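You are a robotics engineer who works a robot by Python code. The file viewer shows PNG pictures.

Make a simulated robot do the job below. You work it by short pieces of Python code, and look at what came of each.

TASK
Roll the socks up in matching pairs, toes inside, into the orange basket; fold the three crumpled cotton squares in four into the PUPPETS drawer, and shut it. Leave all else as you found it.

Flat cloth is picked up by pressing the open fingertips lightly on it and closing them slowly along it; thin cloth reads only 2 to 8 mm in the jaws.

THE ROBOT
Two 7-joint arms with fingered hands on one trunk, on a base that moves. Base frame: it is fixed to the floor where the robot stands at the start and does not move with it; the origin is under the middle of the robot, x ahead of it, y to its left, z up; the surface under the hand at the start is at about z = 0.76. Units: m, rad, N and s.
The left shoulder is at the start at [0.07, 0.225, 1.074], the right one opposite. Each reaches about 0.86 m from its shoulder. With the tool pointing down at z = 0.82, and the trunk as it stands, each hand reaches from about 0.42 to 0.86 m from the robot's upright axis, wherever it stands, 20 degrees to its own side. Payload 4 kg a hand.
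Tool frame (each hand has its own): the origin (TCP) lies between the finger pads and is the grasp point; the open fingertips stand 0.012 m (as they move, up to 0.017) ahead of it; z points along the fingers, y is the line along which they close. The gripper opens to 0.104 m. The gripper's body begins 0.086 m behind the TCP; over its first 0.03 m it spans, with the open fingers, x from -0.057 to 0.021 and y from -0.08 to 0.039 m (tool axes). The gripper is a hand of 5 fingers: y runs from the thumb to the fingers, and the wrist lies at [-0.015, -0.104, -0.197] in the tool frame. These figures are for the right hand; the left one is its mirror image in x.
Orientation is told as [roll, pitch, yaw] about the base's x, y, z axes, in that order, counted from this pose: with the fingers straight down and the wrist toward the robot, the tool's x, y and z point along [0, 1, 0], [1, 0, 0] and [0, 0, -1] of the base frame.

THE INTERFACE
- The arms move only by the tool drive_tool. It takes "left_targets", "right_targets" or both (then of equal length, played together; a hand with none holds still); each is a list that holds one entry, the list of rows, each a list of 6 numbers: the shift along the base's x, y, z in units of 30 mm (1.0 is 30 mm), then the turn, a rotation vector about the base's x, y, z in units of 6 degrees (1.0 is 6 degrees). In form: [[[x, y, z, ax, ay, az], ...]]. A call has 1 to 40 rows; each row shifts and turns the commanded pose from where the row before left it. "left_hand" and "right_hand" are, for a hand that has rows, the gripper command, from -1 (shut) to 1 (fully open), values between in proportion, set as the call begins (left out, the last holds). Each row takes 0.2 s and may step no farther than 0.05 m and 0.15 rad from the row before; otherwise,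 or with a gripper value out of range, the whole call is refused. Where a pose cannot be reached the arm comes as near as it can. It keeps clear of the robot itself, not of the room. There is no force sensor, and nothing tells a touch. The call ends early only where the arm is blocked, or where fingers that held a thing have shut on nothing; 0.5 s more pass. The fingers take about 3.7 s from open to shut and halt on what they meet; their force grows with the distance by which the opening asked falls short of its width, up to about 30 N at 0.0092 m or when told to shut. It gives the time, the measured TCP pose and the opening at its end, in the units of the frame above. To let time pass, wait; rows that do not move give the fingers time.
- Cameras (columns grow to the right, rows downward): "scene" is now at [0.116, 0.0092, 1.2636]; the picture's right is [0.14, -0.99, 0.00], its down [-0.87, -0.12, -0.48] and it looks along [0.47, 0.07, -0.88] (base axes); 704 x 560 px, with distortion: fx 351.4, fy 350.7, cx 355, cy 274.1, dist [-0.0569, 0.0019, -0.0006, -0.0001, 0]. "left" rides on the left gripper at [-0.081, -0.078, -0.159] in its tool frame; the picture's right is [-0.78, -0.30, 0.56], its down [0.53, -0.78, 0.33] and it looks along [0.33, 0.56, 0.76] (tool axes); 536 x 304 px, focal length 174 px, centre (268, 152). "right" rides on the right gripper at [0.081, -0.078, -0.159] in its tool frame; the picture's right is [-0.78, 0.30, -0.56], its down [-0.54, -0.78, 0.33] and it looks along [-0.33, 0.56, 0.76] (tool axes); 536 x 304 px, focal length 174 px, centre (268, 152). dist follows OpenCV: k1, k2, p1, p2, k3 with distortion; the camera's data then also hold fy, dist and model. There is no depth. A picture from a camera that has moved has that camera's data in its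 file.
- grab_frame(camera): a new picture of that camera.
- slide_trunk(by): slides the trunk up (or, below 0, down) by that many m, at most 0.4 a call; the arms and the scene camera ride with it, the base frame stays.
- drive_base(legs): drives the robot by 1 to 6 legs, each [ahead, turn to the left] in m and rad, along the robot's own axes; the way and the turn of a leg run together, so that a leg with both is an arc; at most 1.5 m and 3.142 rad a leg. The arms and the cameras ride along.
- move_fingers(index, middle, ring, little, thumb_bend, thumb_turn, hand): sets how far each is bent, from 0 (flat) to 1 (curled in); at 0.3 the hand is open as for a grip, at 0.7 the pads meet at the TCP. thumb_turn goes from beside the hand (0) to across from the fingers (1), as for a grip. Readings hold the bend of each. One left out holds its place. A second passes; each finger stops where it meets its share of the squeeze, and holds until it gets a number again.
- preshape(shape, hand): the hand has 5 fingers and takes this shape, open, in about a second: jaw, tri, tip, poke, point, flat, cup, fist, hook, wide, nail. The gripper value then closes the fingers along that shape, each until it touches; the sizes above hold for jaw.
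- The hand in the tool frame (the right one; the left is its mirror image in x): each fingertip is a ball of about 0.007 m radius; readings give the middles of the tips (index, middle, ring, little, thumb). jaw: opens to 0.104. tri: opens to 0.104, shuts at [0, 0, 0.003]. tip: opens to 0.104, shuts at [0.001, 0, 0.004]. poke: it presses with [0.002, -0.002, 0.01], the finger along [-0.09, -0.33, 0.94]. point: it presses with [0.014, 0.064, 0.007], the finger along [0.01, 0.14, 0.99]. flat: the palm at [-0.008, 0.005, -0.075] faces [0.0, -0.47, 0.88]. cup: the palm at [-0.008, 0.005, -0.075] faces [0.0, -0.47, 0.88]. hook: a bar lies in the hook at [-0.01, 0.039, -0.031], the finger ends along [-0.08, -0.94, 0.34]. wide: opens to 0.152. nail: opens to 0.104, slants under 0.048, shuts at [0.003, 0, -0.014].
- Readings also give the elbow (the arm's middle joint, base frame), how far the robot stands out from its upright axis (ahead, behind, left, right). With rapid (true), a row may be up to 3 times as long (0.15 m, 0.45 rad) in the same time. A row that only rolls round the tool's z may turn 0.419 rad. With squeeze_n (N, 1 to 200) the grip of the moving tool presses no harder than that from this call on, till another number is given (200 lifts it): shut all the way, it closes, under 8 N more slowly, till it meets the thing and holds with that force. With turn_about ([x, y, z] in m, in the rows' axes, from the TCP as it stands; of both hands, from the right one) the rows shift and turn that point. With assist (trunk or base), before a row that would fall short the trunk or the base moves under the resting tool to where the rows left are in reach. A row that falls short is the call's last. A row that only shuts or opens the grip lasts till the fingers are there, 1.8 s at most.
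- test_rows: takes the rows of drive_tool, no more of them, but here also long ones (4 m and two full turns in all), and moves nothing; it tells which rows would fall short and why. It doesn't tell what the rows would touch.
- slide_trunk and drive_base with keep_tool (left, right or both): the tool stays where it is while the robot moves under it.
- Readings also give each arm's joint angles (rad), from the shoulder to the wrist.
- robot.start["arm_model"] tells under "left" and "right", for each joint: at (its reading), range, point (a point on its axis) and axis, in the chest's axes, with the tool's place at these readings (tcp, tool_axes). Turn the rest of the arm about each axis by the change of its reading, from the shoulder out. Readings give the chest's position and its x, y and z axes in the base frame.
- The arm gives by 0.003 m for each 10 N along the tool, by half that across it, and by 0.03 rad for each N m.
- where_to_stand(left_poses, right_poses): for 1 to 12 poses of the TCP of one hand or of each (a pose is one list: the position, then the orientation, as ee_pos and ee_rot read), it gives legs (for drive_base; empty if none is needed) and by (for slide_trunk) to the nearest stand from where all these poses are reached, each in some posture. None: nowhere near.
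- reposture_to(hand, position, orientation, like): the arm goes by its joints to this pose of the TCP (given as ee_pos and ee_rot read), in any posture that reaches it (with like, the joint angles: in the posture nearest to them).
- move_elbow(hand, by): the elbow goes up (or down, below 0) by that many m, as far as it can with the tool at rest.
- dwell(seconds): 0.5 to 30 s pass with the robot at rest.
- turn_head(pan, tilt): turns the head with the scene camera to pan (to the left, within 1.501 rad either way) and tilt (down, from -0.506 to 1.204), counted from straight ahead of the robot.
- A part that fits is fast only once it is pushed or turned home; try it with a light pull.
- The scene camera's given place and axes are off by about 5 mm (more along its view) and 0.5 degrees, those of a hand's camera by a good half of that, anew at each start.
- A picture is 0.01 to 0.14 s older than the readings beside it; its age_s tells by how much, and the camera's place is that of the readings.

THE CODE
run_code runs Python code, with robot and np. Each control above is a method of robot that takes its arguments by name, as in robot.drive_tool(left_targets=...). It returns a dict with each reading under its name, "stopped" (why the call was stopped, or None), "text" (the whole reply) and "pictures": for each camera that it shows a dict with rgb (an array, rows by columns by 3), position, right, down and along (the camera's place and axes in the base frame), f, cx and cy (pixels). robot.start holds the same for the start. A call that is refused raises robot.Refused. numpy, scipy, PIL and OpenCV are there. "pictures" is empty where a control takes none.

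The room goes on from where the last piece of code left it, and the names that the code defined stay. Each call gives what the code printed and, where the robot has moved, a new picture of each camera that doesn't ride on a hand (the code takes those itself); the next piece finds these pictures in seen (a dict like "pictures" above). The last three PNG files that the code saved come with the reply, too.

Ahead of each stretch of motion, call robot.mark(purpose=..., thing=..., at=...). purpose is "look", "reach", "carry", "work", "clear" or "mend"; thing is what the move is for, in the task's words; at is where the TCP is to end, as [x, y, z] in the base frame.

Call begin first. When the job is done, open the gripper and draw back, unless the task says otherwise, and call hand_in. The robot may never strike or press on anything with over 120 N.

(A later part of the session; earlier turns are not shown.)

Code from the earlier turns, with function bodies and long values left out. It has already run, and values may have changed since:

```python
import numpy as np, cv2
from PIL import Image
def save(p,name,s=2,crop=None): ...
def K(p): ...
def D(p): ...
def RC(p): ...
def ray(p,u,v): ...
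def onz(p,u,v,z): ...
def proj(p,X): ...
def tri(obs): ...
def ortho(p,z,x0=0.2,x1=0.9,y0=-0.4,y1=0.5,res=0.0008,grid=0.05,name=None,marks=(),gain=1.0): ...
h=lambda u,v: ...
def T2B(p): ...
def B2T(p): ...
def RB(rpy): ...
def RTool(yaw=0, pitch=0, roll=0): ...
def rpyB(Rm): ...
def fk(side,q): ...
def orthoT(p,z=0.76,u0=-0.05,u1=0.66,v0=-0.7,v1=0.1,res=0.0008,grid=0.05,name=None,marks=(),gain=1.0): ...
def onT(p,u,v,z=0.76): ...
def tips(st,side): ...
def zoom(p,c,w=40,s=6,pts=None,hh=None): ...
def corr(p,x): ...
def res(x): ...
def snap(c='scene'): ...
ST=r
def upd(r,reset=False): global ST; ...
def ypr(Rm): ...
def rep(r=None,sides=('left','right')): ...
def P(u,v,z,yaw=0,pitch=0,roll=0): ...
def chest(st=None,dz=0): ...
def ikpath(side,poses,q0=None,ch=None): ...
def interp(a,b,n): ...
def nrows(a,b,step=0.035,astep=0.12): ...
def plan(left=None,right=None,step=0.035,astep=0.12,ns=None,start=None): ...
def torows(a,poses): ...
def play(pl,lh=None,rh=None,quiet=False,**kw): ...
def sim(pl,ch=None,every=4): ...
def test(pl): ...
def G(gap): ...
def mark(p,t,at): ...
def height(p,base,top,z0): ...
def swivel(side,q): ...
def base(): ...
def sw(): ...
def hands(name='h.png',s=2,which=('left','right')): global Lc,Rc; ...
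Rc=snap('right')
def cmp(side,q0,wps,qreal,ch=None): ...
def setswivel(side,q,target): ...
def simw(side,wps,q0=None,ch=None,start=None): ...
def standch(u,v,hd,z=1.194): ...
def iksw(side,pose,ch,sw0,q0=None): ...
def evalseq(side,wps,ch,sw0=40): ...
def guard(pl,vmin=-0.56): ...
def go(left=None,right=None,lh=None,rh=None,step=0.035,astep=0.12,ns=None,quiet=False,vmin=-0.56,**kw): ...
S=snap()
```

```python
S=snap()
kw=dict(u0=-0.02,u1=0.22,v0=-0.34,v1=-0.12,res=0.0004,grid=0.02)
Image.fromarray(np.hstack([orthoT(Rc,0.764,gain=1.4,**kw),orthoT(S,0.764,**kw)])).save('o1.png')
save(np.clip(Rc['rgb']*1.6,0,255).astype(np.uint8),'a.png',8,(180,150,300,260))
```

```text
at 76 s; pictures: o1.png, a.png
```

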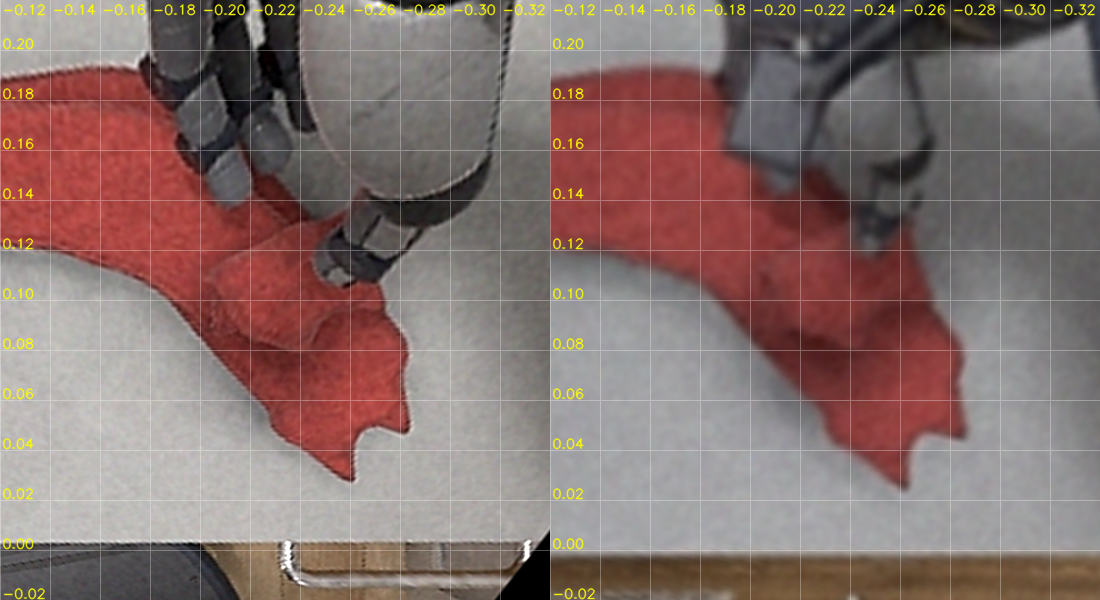

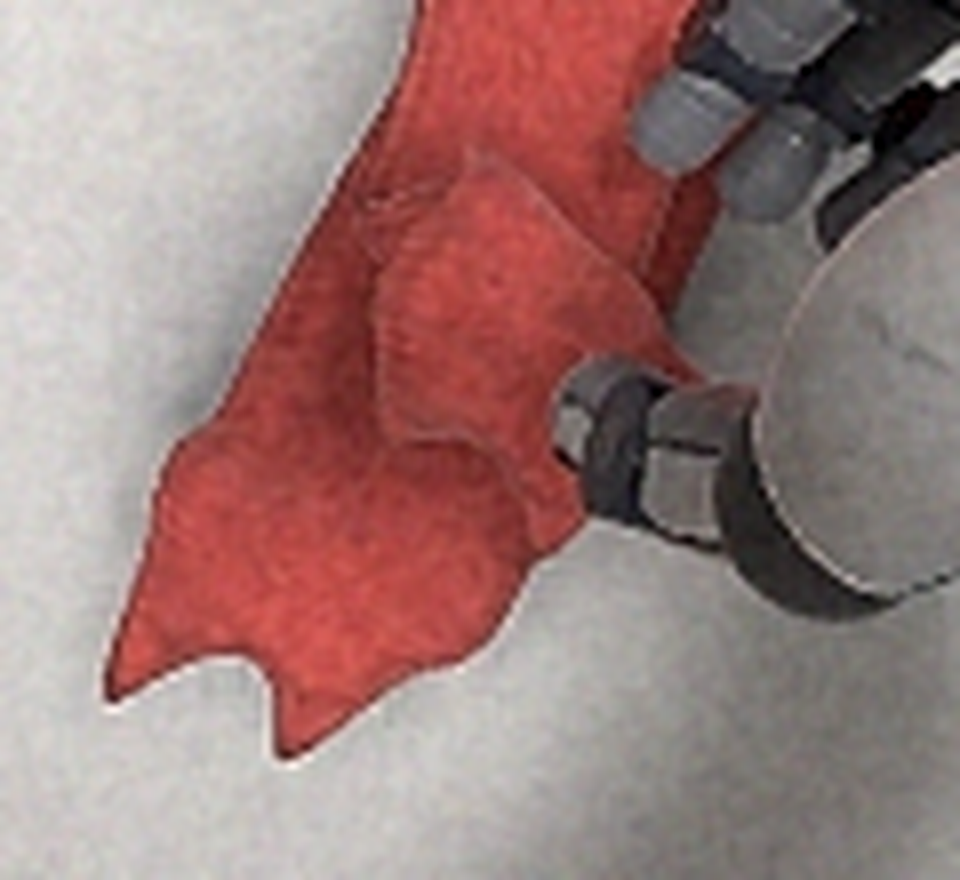

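```python
mark('reach','red socks',P(0.063,-0.254,0.77))
go(right=[P(0.066,-0.252,0.805,38,0),P(0.063,-0.254,0.782,38,0),P(0.063,-0.254,0.7705,38,0)],step=[0.025,0.012,0.006])
hands(which=('right',),name='a.png')
mark('work','red socks',P(0.125,-0.21,0.80))
go(right=[P(0.064,-0.253,0.7705,38,0)],ns=[6],rh=-1,squeeze_n=15)
go(right=[P(0.066,-0.252,0.785,38,0),P(0.080,-0.241,0.81,39,-15)],step=0.01,astep=0.1)
hands(which=('right',))
```

```text
right T [ 0.0636 -0.2531  0.7738] ypr [38.1  0.5  0.1] err [0.6 0.9 3.3] gap 0.027 elb [-0.291 -0.464  0.985] q [-0.52, 0.482, -0.042, 2.171, 0.543, -0.941, -0.246]
t 77.6 chest [-0.055, 0.1713, 1.249]
right T [ 0.064  -0.2519  0.7744] ypr [38.1  0.3  0.1] err [0.  1.1 3.9] gap 0.0 elb [-0.29  -0.463  0.984] q [-0.513, 0.48, -0.047, 2.171, 0.536, -0.951, -0.243]
t 80.7 chest [-0.0552, 0.171, 1.2489]
right T [ 0.0799 -0.2404  0.8093] ypr [ 38.9 -15.2   0. ] err [-0.1  0.6 -0.7] gap 0.0 elb [-0.204 -0.446  0.957] q [-0.204, 0.48, -0.176, 2.197, 0.473, -1.478, -0.08]
t 82.3 chest [-0.0535, 0.1715, 1.249]
at 82 s; pictures: scene, a.png, h.png
```

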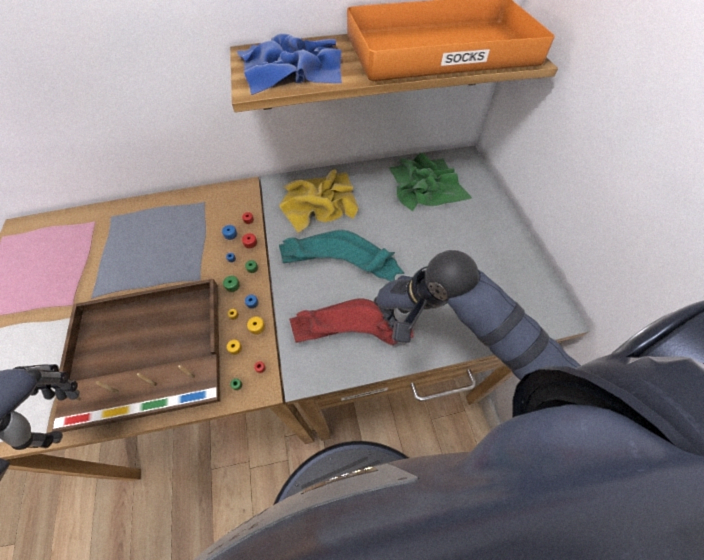

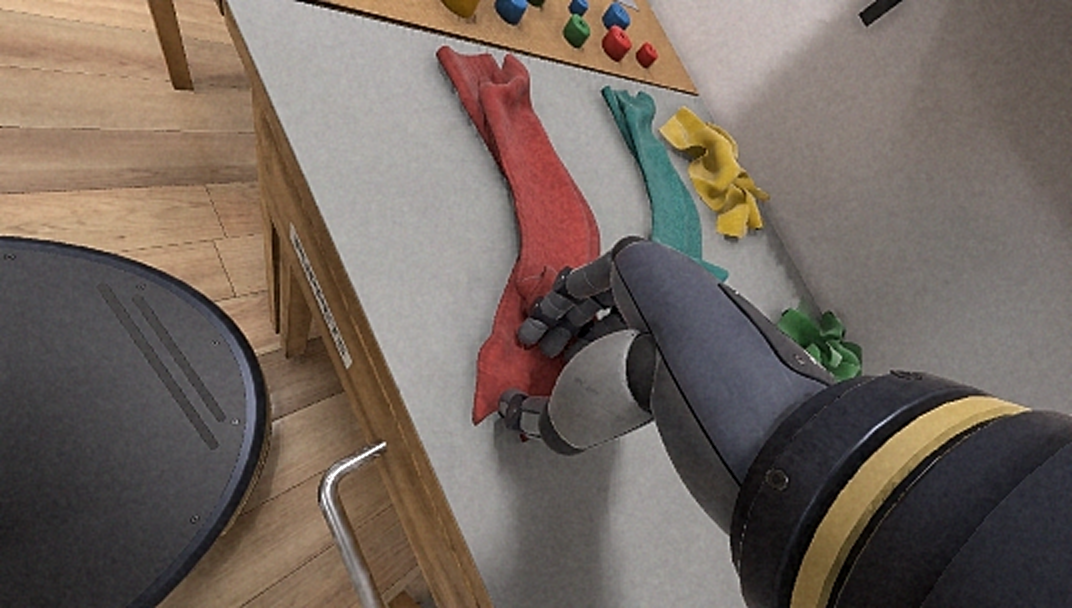

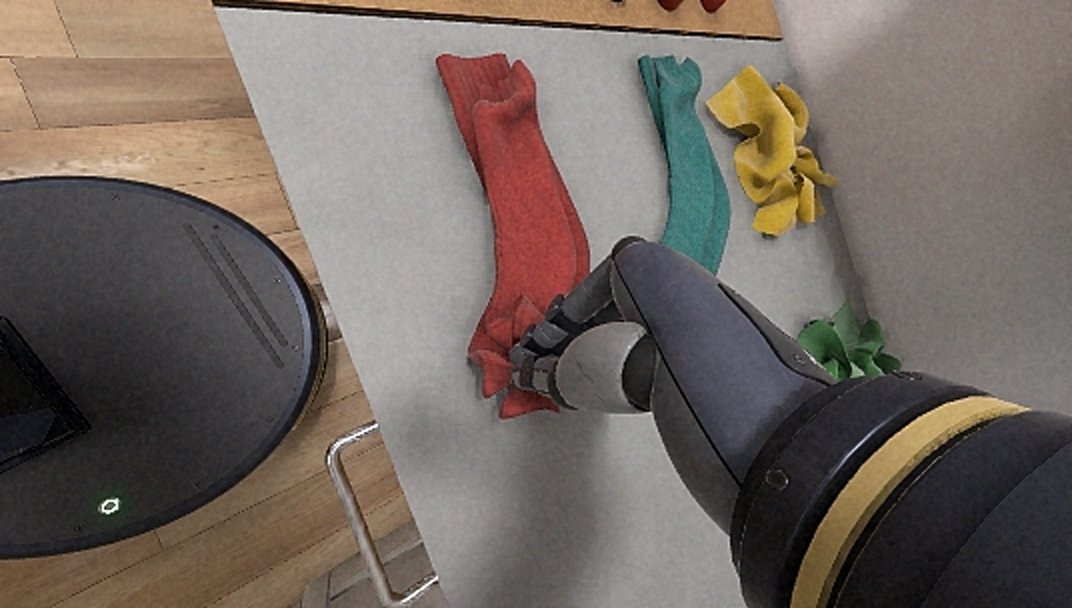

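```python
go(right=[P(0.102,-0.225,0.815,40,-30),P(0.122,-0.209,0.805,42,-40),P(0.126,-0.205,0.788,42,-42)],step=0.009,astep=0.08); sw()
hands(which=('right',)); save(np.clip(Rc['rgb']*1.6,0,255).astype(np.uint8),'a.png',7,(190,130,320,250))
```

```text
right T [ 0.126  -0.2048  0.788 ] ypr [ 42.1 -41.8   0.1] err [-0.   0.2  0. ] gap 0.0 elb [-0.068 -0.364  0.95 ] q [0.29, 0.309, -0.473, 1.695, 0.408, -1.89, -0.065]
t 84.8 chest [-0.054, 0.1713, 1.249]
swivel [119.5, 27.5]
at 85 s; pictures: scene, h.png, a.png
```

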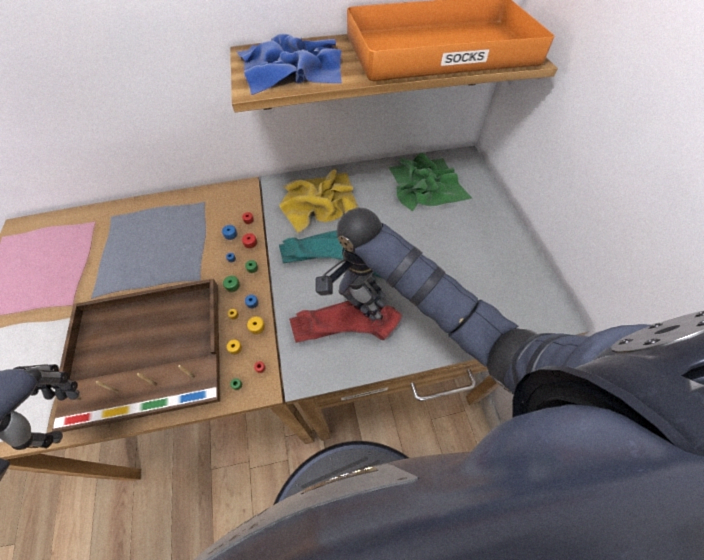

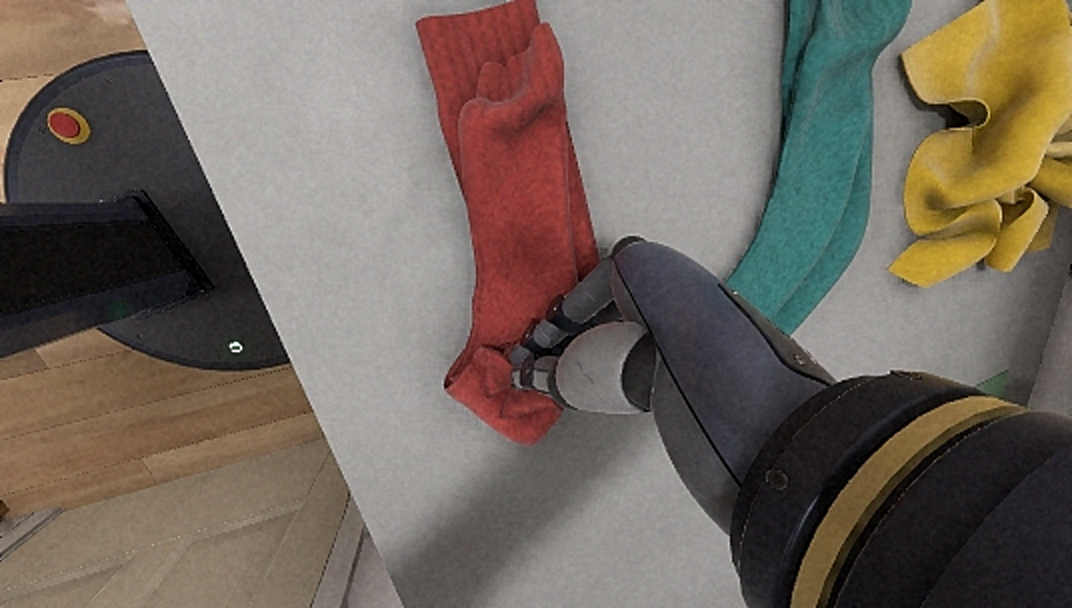

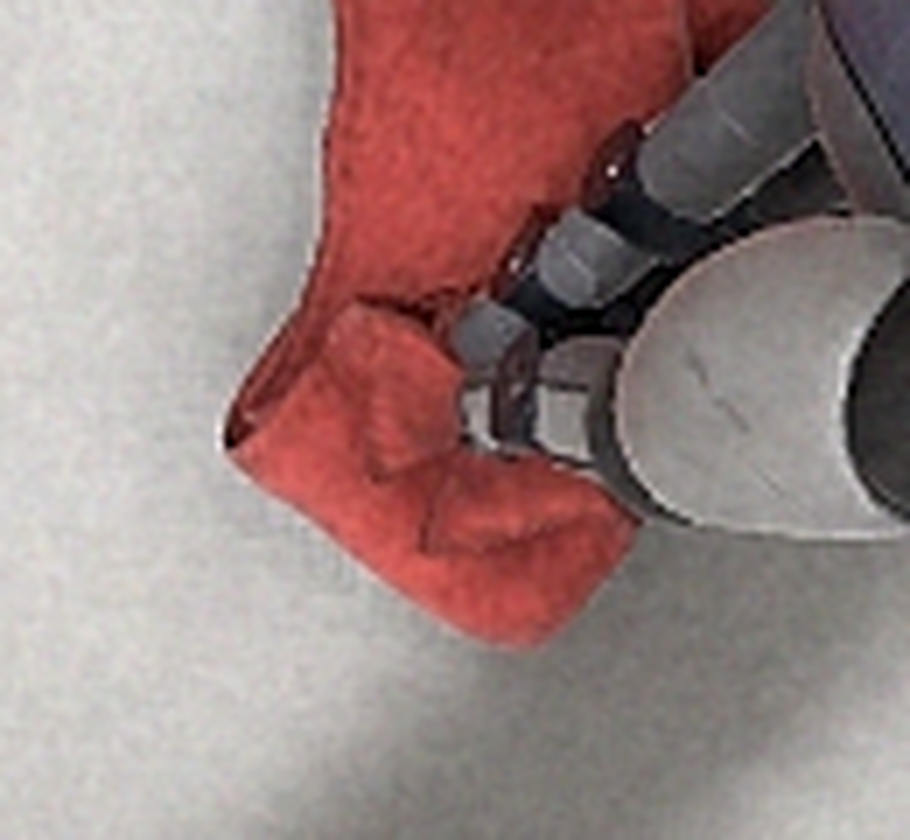

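```python
mark('clear','red socks',P(0.12,-0.21,0.83))
go(right=[P(0.127,-0.204,0.793,42,-42),P(0.140,-0.193,0.822,42,-32)],ns=[4,3],rh=G(0.028),quiet=True)
mark('reach','red socks',P(0.105,-0.222,0.78))
go(right=[P(0.108,-0.220,0.835,42,10)],ns=[7],rh=G(0.07))
hands(which=('right',)); S=snap()
kw=dict(u0=0.0,u1=0.24,v0=-0.32,v1=-0.10,res=0.0004,grid=0.02)
Image.fromarray(np.hstack([orthoT(Rc,0.772,gain=1.4,marks=B2T(tips(ST,'right')),**kw),orthoT(S,0.772,**kw)])).save('o1.png')
save(np.clip(Rc['rgb']*1.6,0,255).astype(np.uint8),'a.png',7,(190,130,320,250))
```

```text
right T [ 0.1072 -0.2204  0.8356] ypr [42.1 10.2  0. ] err [-0.8 -0.4  0.6] gap 0.0712 elb [-0.262 -0.458  0.973] q [-0.412, 0.48, -0.021, 2.238, 0.663, -0.958, -0.309]
t 88.5 chest [-0.0544, 0.1709, 1.2493]
at 88 s; pictures: scene, h.png, o1.png, a.png
```

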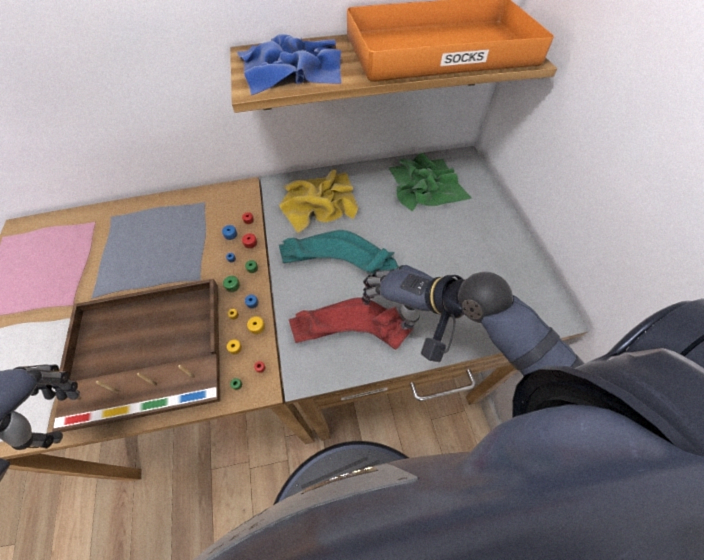

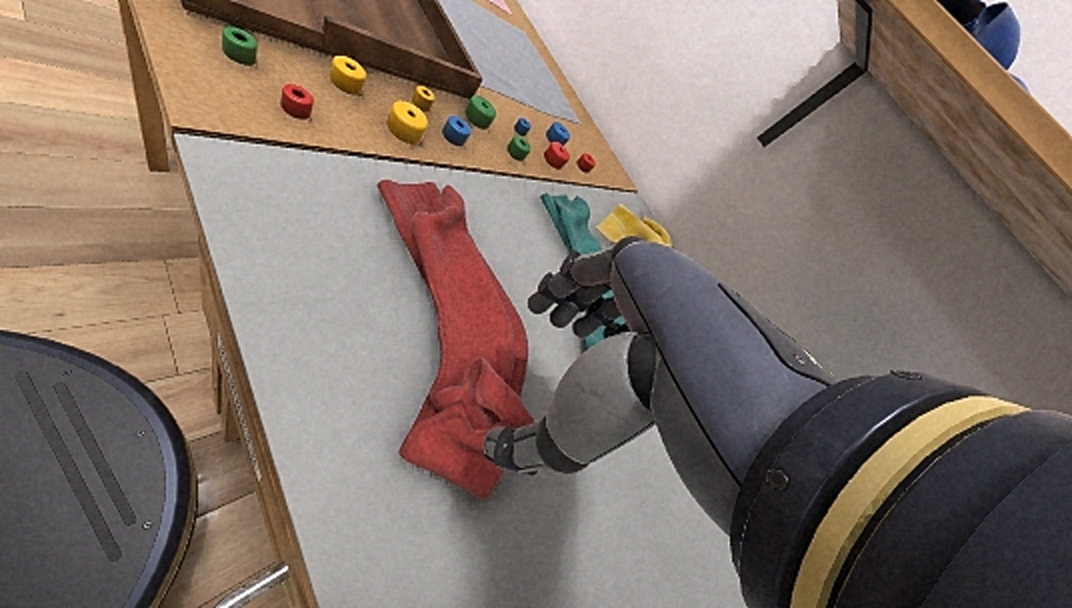

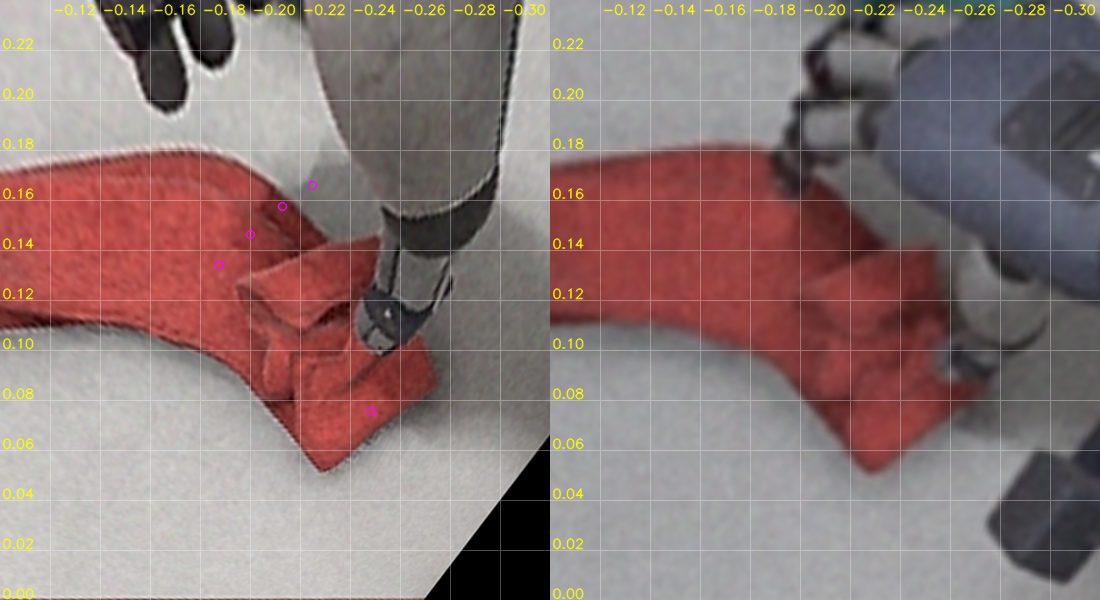

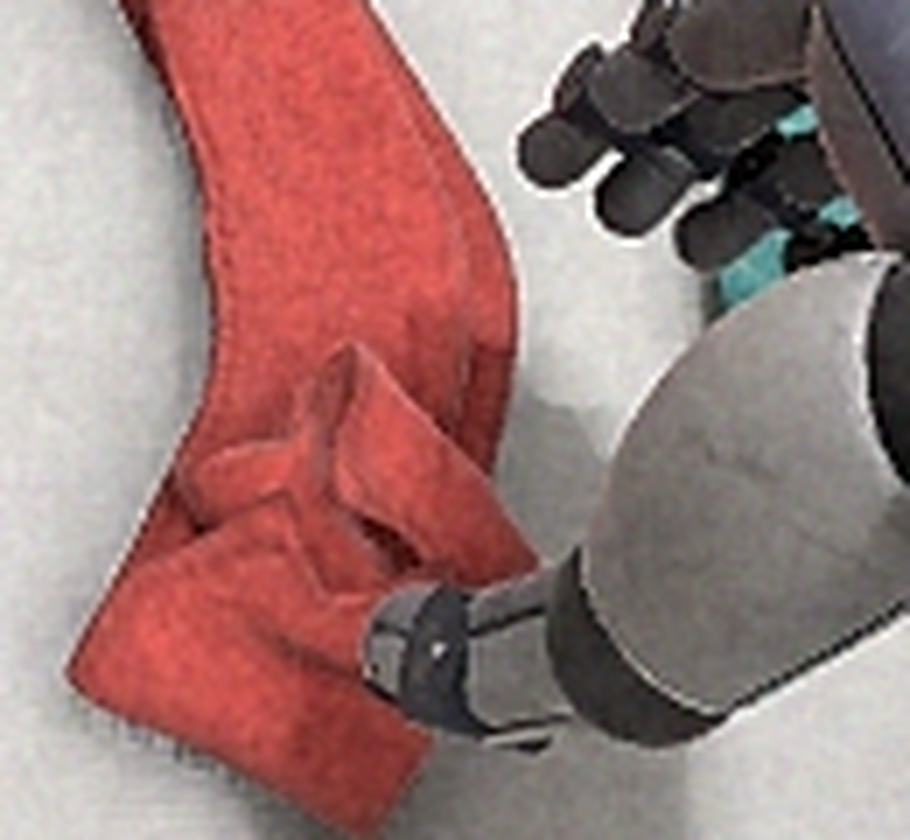

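```python
go(right=[P(0.082,-0.243,0.803,38,8),P(0.082,-0.243,0.785,38,8),P(0.082,-0.243,0.7745,38,8)],step=[0.012,0.01,0.006],rh=G(0.038),ns=[5,2,2])
hands(which=('right',)); A1=np.clip(Rc['rgb']*1.6,0,255).astype(np.uint8)[120:250,190:320]
mark('work','red socks',P(0.142,-0.178,0.795))
go(right=[P(0.090,-0.237,0.7735,38,12)],ns=[7],rh=-1,squeeze_n=15)
hands(which=('right',)); A2=np.clip(Rc['rgb']*1.6,0,255).astype(np.uint8)[120:250,190:320]
go(right=[P(0.092,-0.235,0.795,39,5),P(0.108,-0.220,0.818,45,-15)],step=0.01,astep=0.1)
hands(which=('right',)); A3=np.clip(Rc['rgb']*1.6,0,255).astype(np.uint8)[120:250,190:320]
save(np.hstack([A1,A2,A3]),'a.png',4)
```

```text
right T [ 0.0816 -0.2432  0.7762] ypr [38.1  8.4 -0.1] err [-0.4 -0.2  1.7] gap 0.039 elb [-0.299 -0.455  0.983] q [-0.536, 0.447, -0.019, 2.131, 0.62, -0.784, -0.358]
t 90.7 chest [-0.0547, 0.171, 1.2494]
right T [ 0.0897 -0.2365  0.7767] ypr [38.  12.2 -0.3] err [-0.3  0.5  3.2] gap 0.0 elb [-0.301 -0.451  0.982] q [-0.539, 0.433, -0.023, 2.107, 0.658, -0.702, -0.41]
t 92.6 chest [-0.0547, 0.1713, 1.249]
right T [ 0.1077 -0.2198  0.8188] ypr [ 45.1 -15.1  -0.1] err [-0.3  0.2  0.8] gap 0.0 elb [-0.166 -0.429  0.949] q [-0.066, 0.449, -0.227, 2.128, 0.511, -1.538, -0.169]
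t 95.1 chest [-0.0536, 0.1717, 1.2489]
at 95 s; pictures: scene, h.png, a.png
```

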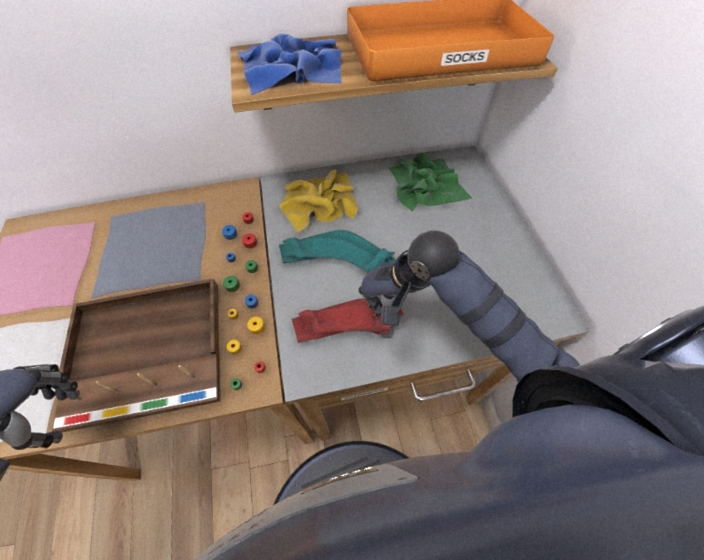

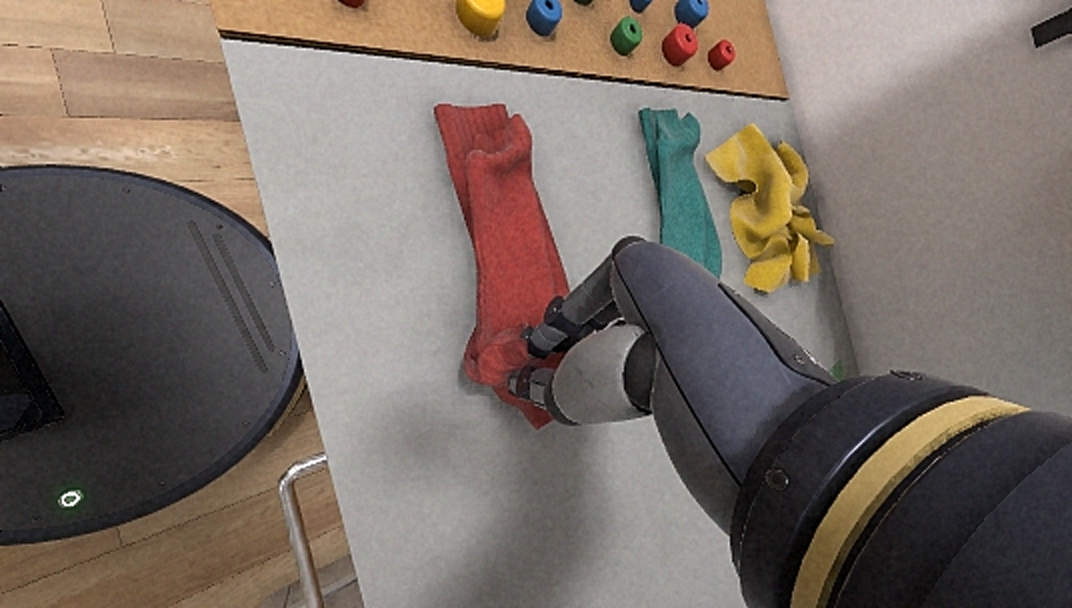

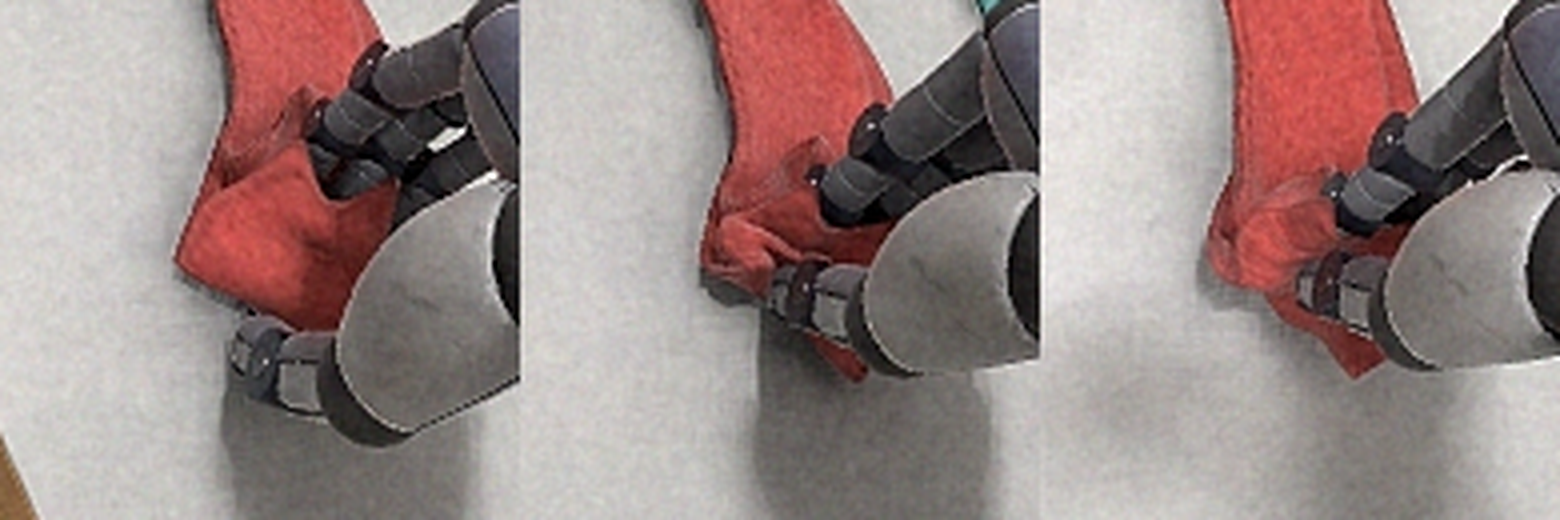

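```python
def crop(box=(190,120,320,250)):
    global Rc
    Rc=snap('right'); return np.clip(Rc['rgb']*1.6,0,255).astype(np.uint8)[box[1]:box[3],box[0]:box[2]]
go(right=[P(0.130,-0.197,0.816,56,-32),P(0.141,-0.178,0.805,64,-40),P(0.142,-0.175,0.792,66,-42)],step=0.009,astep=0.08); sw()
A1=crop(); S=snap(); save(A1,'a.png',6); save(S,'b.png',7,(280,260,430,370))
```

```text
right T [ 0.1416 -0.1751  0.7925] ypr [ 65.8 -42.   -0.1] err [-0.4 -0.1  0.5] gap 0.0 elb [-0.039 -0.348  0.96 ] q [0.396, 0.284, -0.637, 1.637, 0.433, -1.869, -0.34]
t 97.6 chest [-0.054, 0.1712, 1.249]
swivel [119.5, 30.7]
at 98 s; pictures: scene, a.png, b.png
```

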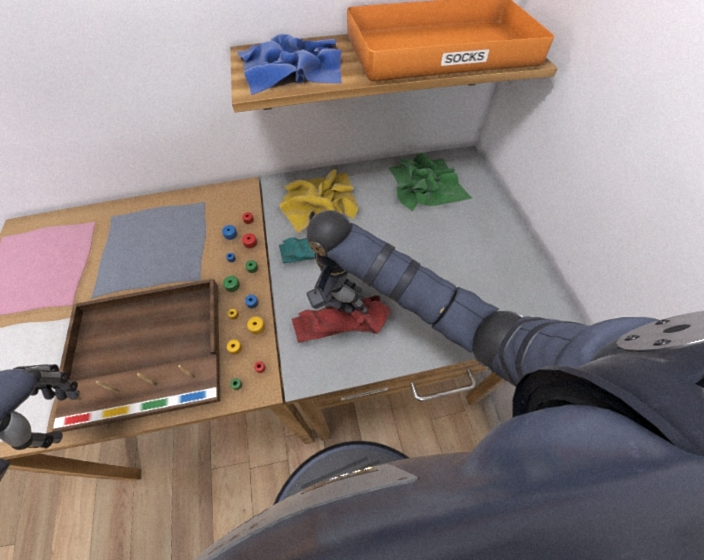

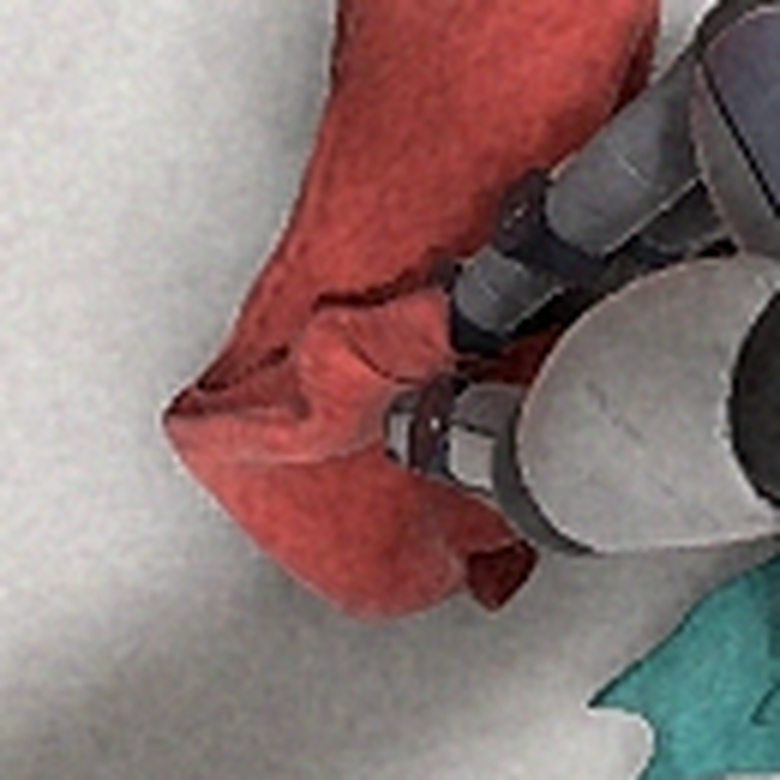

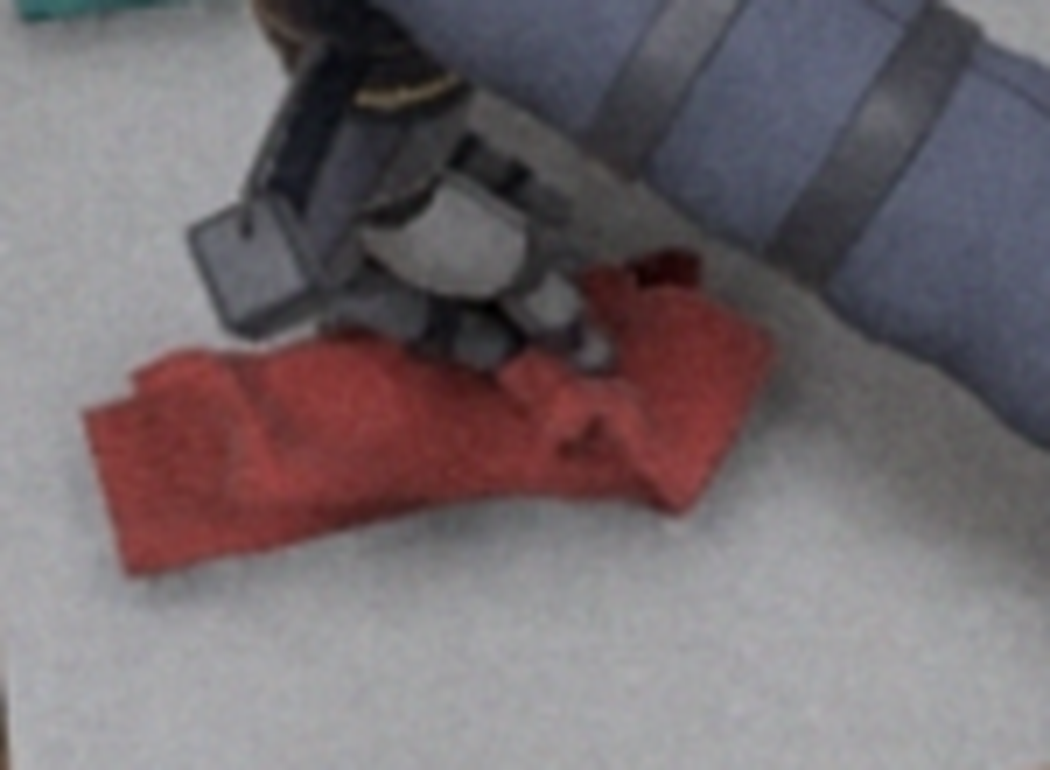

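```python
mark('clear','red socks',P(0.148,-0.16,0.83))
go(right=[P(0.142,-0.175,0.797,66,-42),P(0.148,-0.162,0.83,68,-32)],ns=[4,3],rh=G(0.03),quiet=True)
mark('reach','red socks',P(0.128,-0.205,0.78))
go(right=[P(0.125,-0.205,0.84,66,8)],ns=[6],rh=G(0.045))
def look(u,v,z=0.775,w=0.12,name='o1.png'):
    global S,Rc
    Rc=snap('right'); S=snap(); kw=dict(u0=u-w,u1=u+w,v0=v-w,v1=v+w,res=w/300,grid=0.02)
    Image.fromarray(np.hstack([orthoT(Rc,z,gain=1.4,marks=B2T(tips(ST,'right')),**kw),orthoT(S,z,**kw)])).save(name)
look(0.13,-0.15); save(crop((170,110,320,260)),'a.png',6)
```

```text
right T [ 0.124  -0.205   0.8404] ypr [66.1  8.2  0. ] err [-1.   0.   0.4] gap 0.0442 elb [-0.195 -0.453  0.96 ] q [-0.18, 0.503, -0.035, 2.08, 1.019, -1.218, -0.738]
t 101.3 chest [-0.0538, 0.1715, 1.2488]
at 101 s; pictures: scene, o1.png, a.png
```

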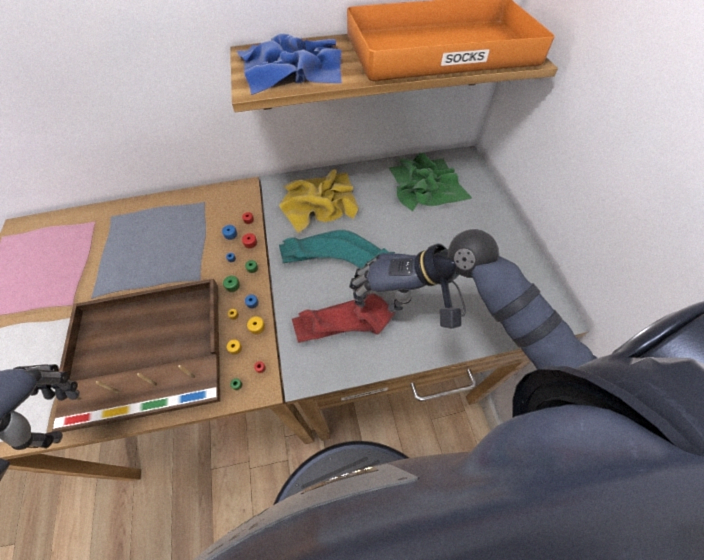

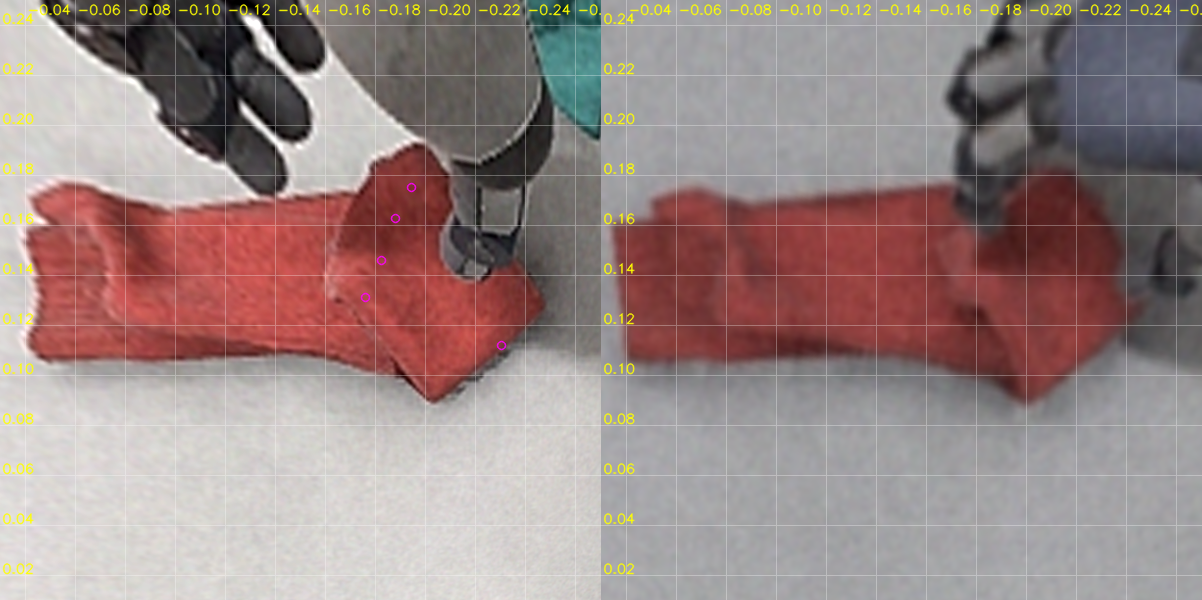

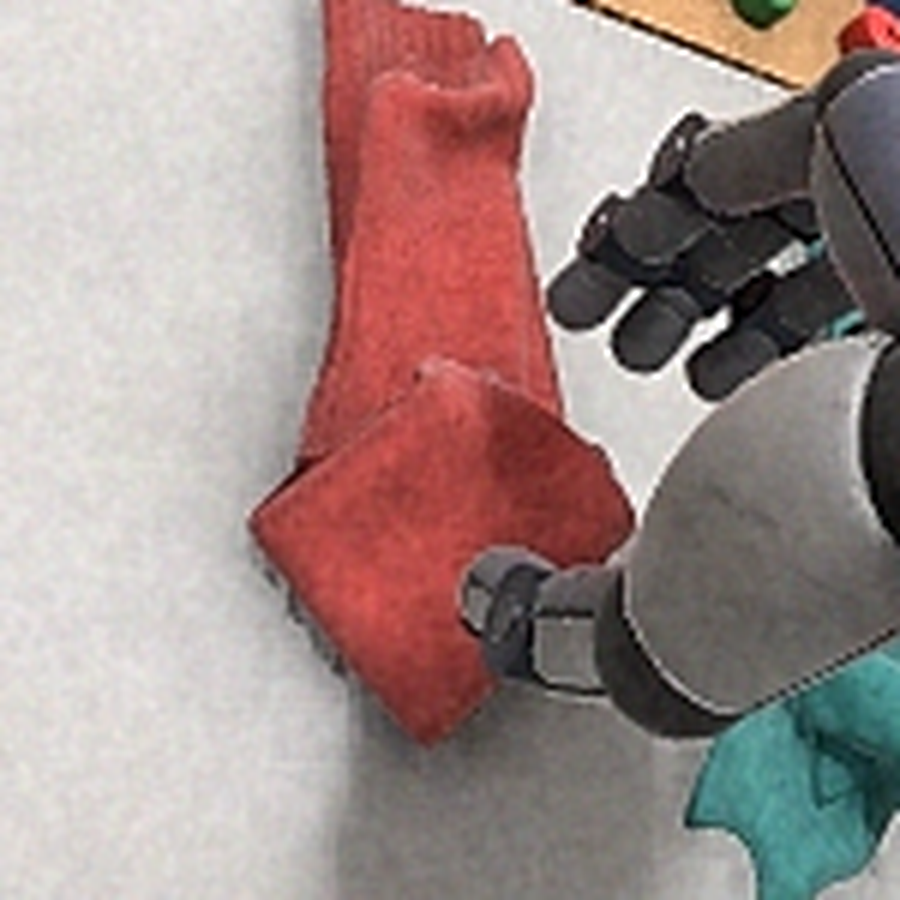

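```python
go(right=[P(0.121,-0.2125,0.805,48,14),P(0.121,-0.2125,0.7785,48,14)],step=[0.018,0.009],quiet=True)
A1=crop()
mark('work','red socks',P(0.148,-0.128,0.80))
go(right=[P(0.126,-0.207,0.7745,48,14)],ns=[8],rh=-1,squeeze_n=15)
A2=crop()
go(right=[P(0.127,-0.204,0.795,50,8),P(0.136,-0.183,0.822,62,-14)],step=0.01,astep=0.1)
A3=crop(); save(np.hstack([A1,A2,A3]),'a.png',4)
S=snap(); save(S,'b.png',7,(280,260,430,370))
```

```text
right T [ 0.1256 -0.207   0.7796] ypr [48.1 14.7 -0.3] err [-0.4  0.   5.1] gap 0.0016 elb [-0.264 -0.409  0.949] q [-0.365, 0.318, 0.019, 1.993, 0.871, -0.88, -0.761]
t 104.9 chest [-0.0549, 0.1714, 1.249]
right T [ 0.1346 -0.1838  0.8229] ypr [ 62.2 -13.8  -0.2] err [-1.4 -0.8  0.9] gap 0.0 elb [-0.13  -0.392  0.94 ] q [0.075, 0.351, -0.262, 2.002, 0.579, -1.597, -0.473]
t 107.3 chest [-0.054, 0.1714, 1.2493]
at 108 s; pictures: scene, a.png, b.png
```

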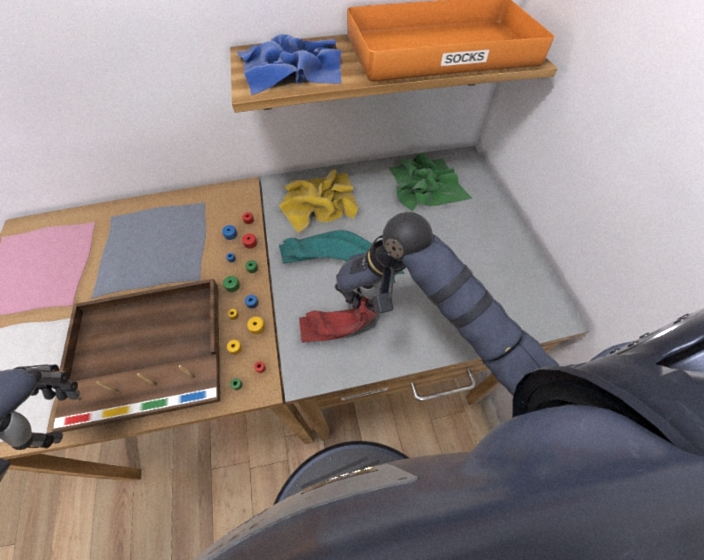

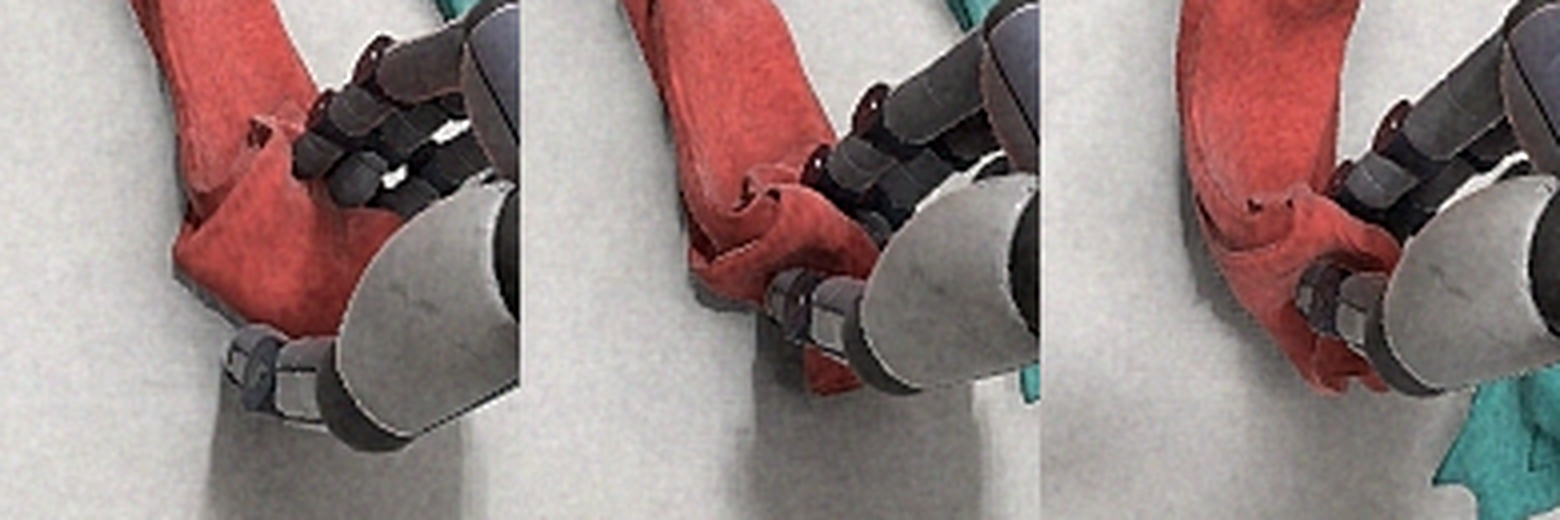

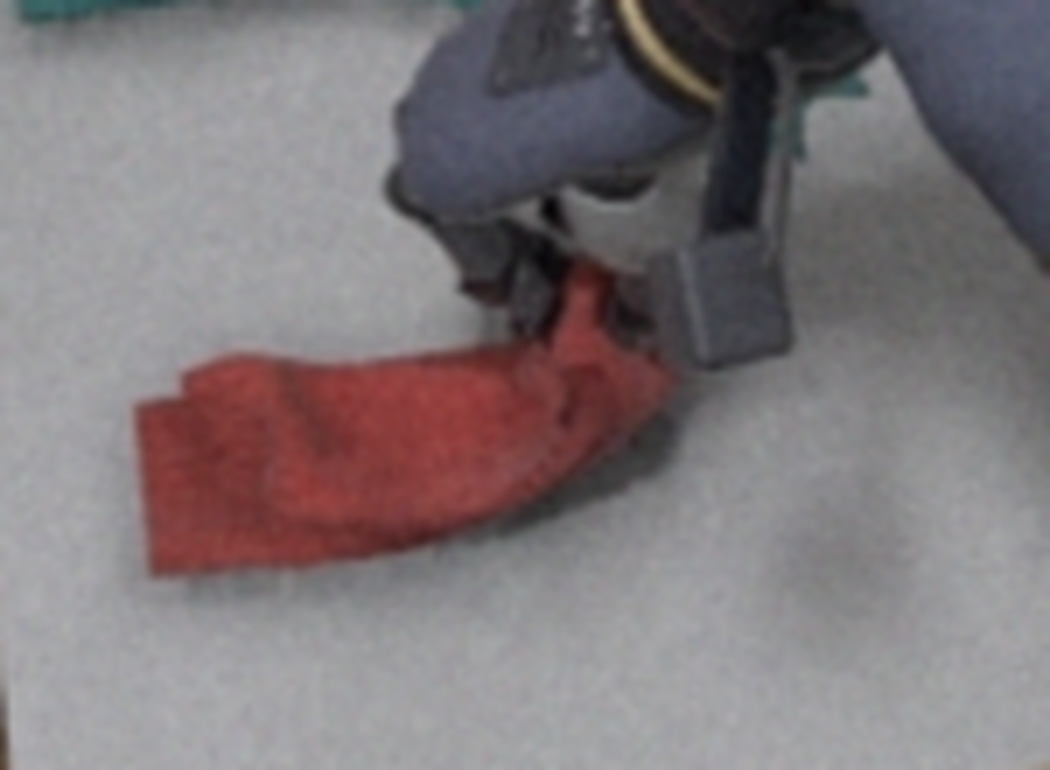

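```python
wp=[P(0.142,-0.158,0.822,76,-34),P(0.143,-0.138,0.812,84,-46),P(0.143,-0.134,0.797,85,-50)]
simw('right',wp)
go(right=wp,step=0.009,astep=0.08); sw()
A1=crop(); S=snap(); save(A1,'a.png',6); save(S,'b.png',7,(280,260,430,370))
```

```text
[ 0.142 -0.158  0.822] [ 76. -34.   0.] q [ 0.35  0.26 -0.56  1.77  0.46 -1.88 -0.52] sw 26.4 elb [-0.05 -0.35  0.95] minv -0.386 wr [ 0.16 -0.14  1.04] 
  [ 0.143 -0.138  0.812] [ 84. -46.   0.] q [ 0.47  0.18 -0.74  1.6   0.36 -1.96 -0.56] sw 28.6 elb [-0.02 -0.31  0.96] minv -0.337 wr [ 0.17 -0.07  1.02] 
  [ 0.143 -0.134  0.797] [ 85. -50.   0.] q [ 0.49  0.15 -0.79  1.51  0.32 -1.95 -0.56] sw 29.3 elb [-0.02 -0.3   0.97] minv -0.304 wr [ 0.17 -0.05  1.  ] 
right T [ 0.1418 -0.1349  0.798 ] ypr [ 84.8 -50.   -0.1] err [-1.2 -0.9  1. ] gap 0.0 elb [-0.005 -0.312  0.975] q [0.541, 0.201, -0.887, 1.52, 0.431, -1.923, -0.48]
t 112.8 chest [-0.0541, 0.1712, 1.2483]
swivel [119.5, 35.8]
at 113 s; pictures: scene, a.png, b.png
```

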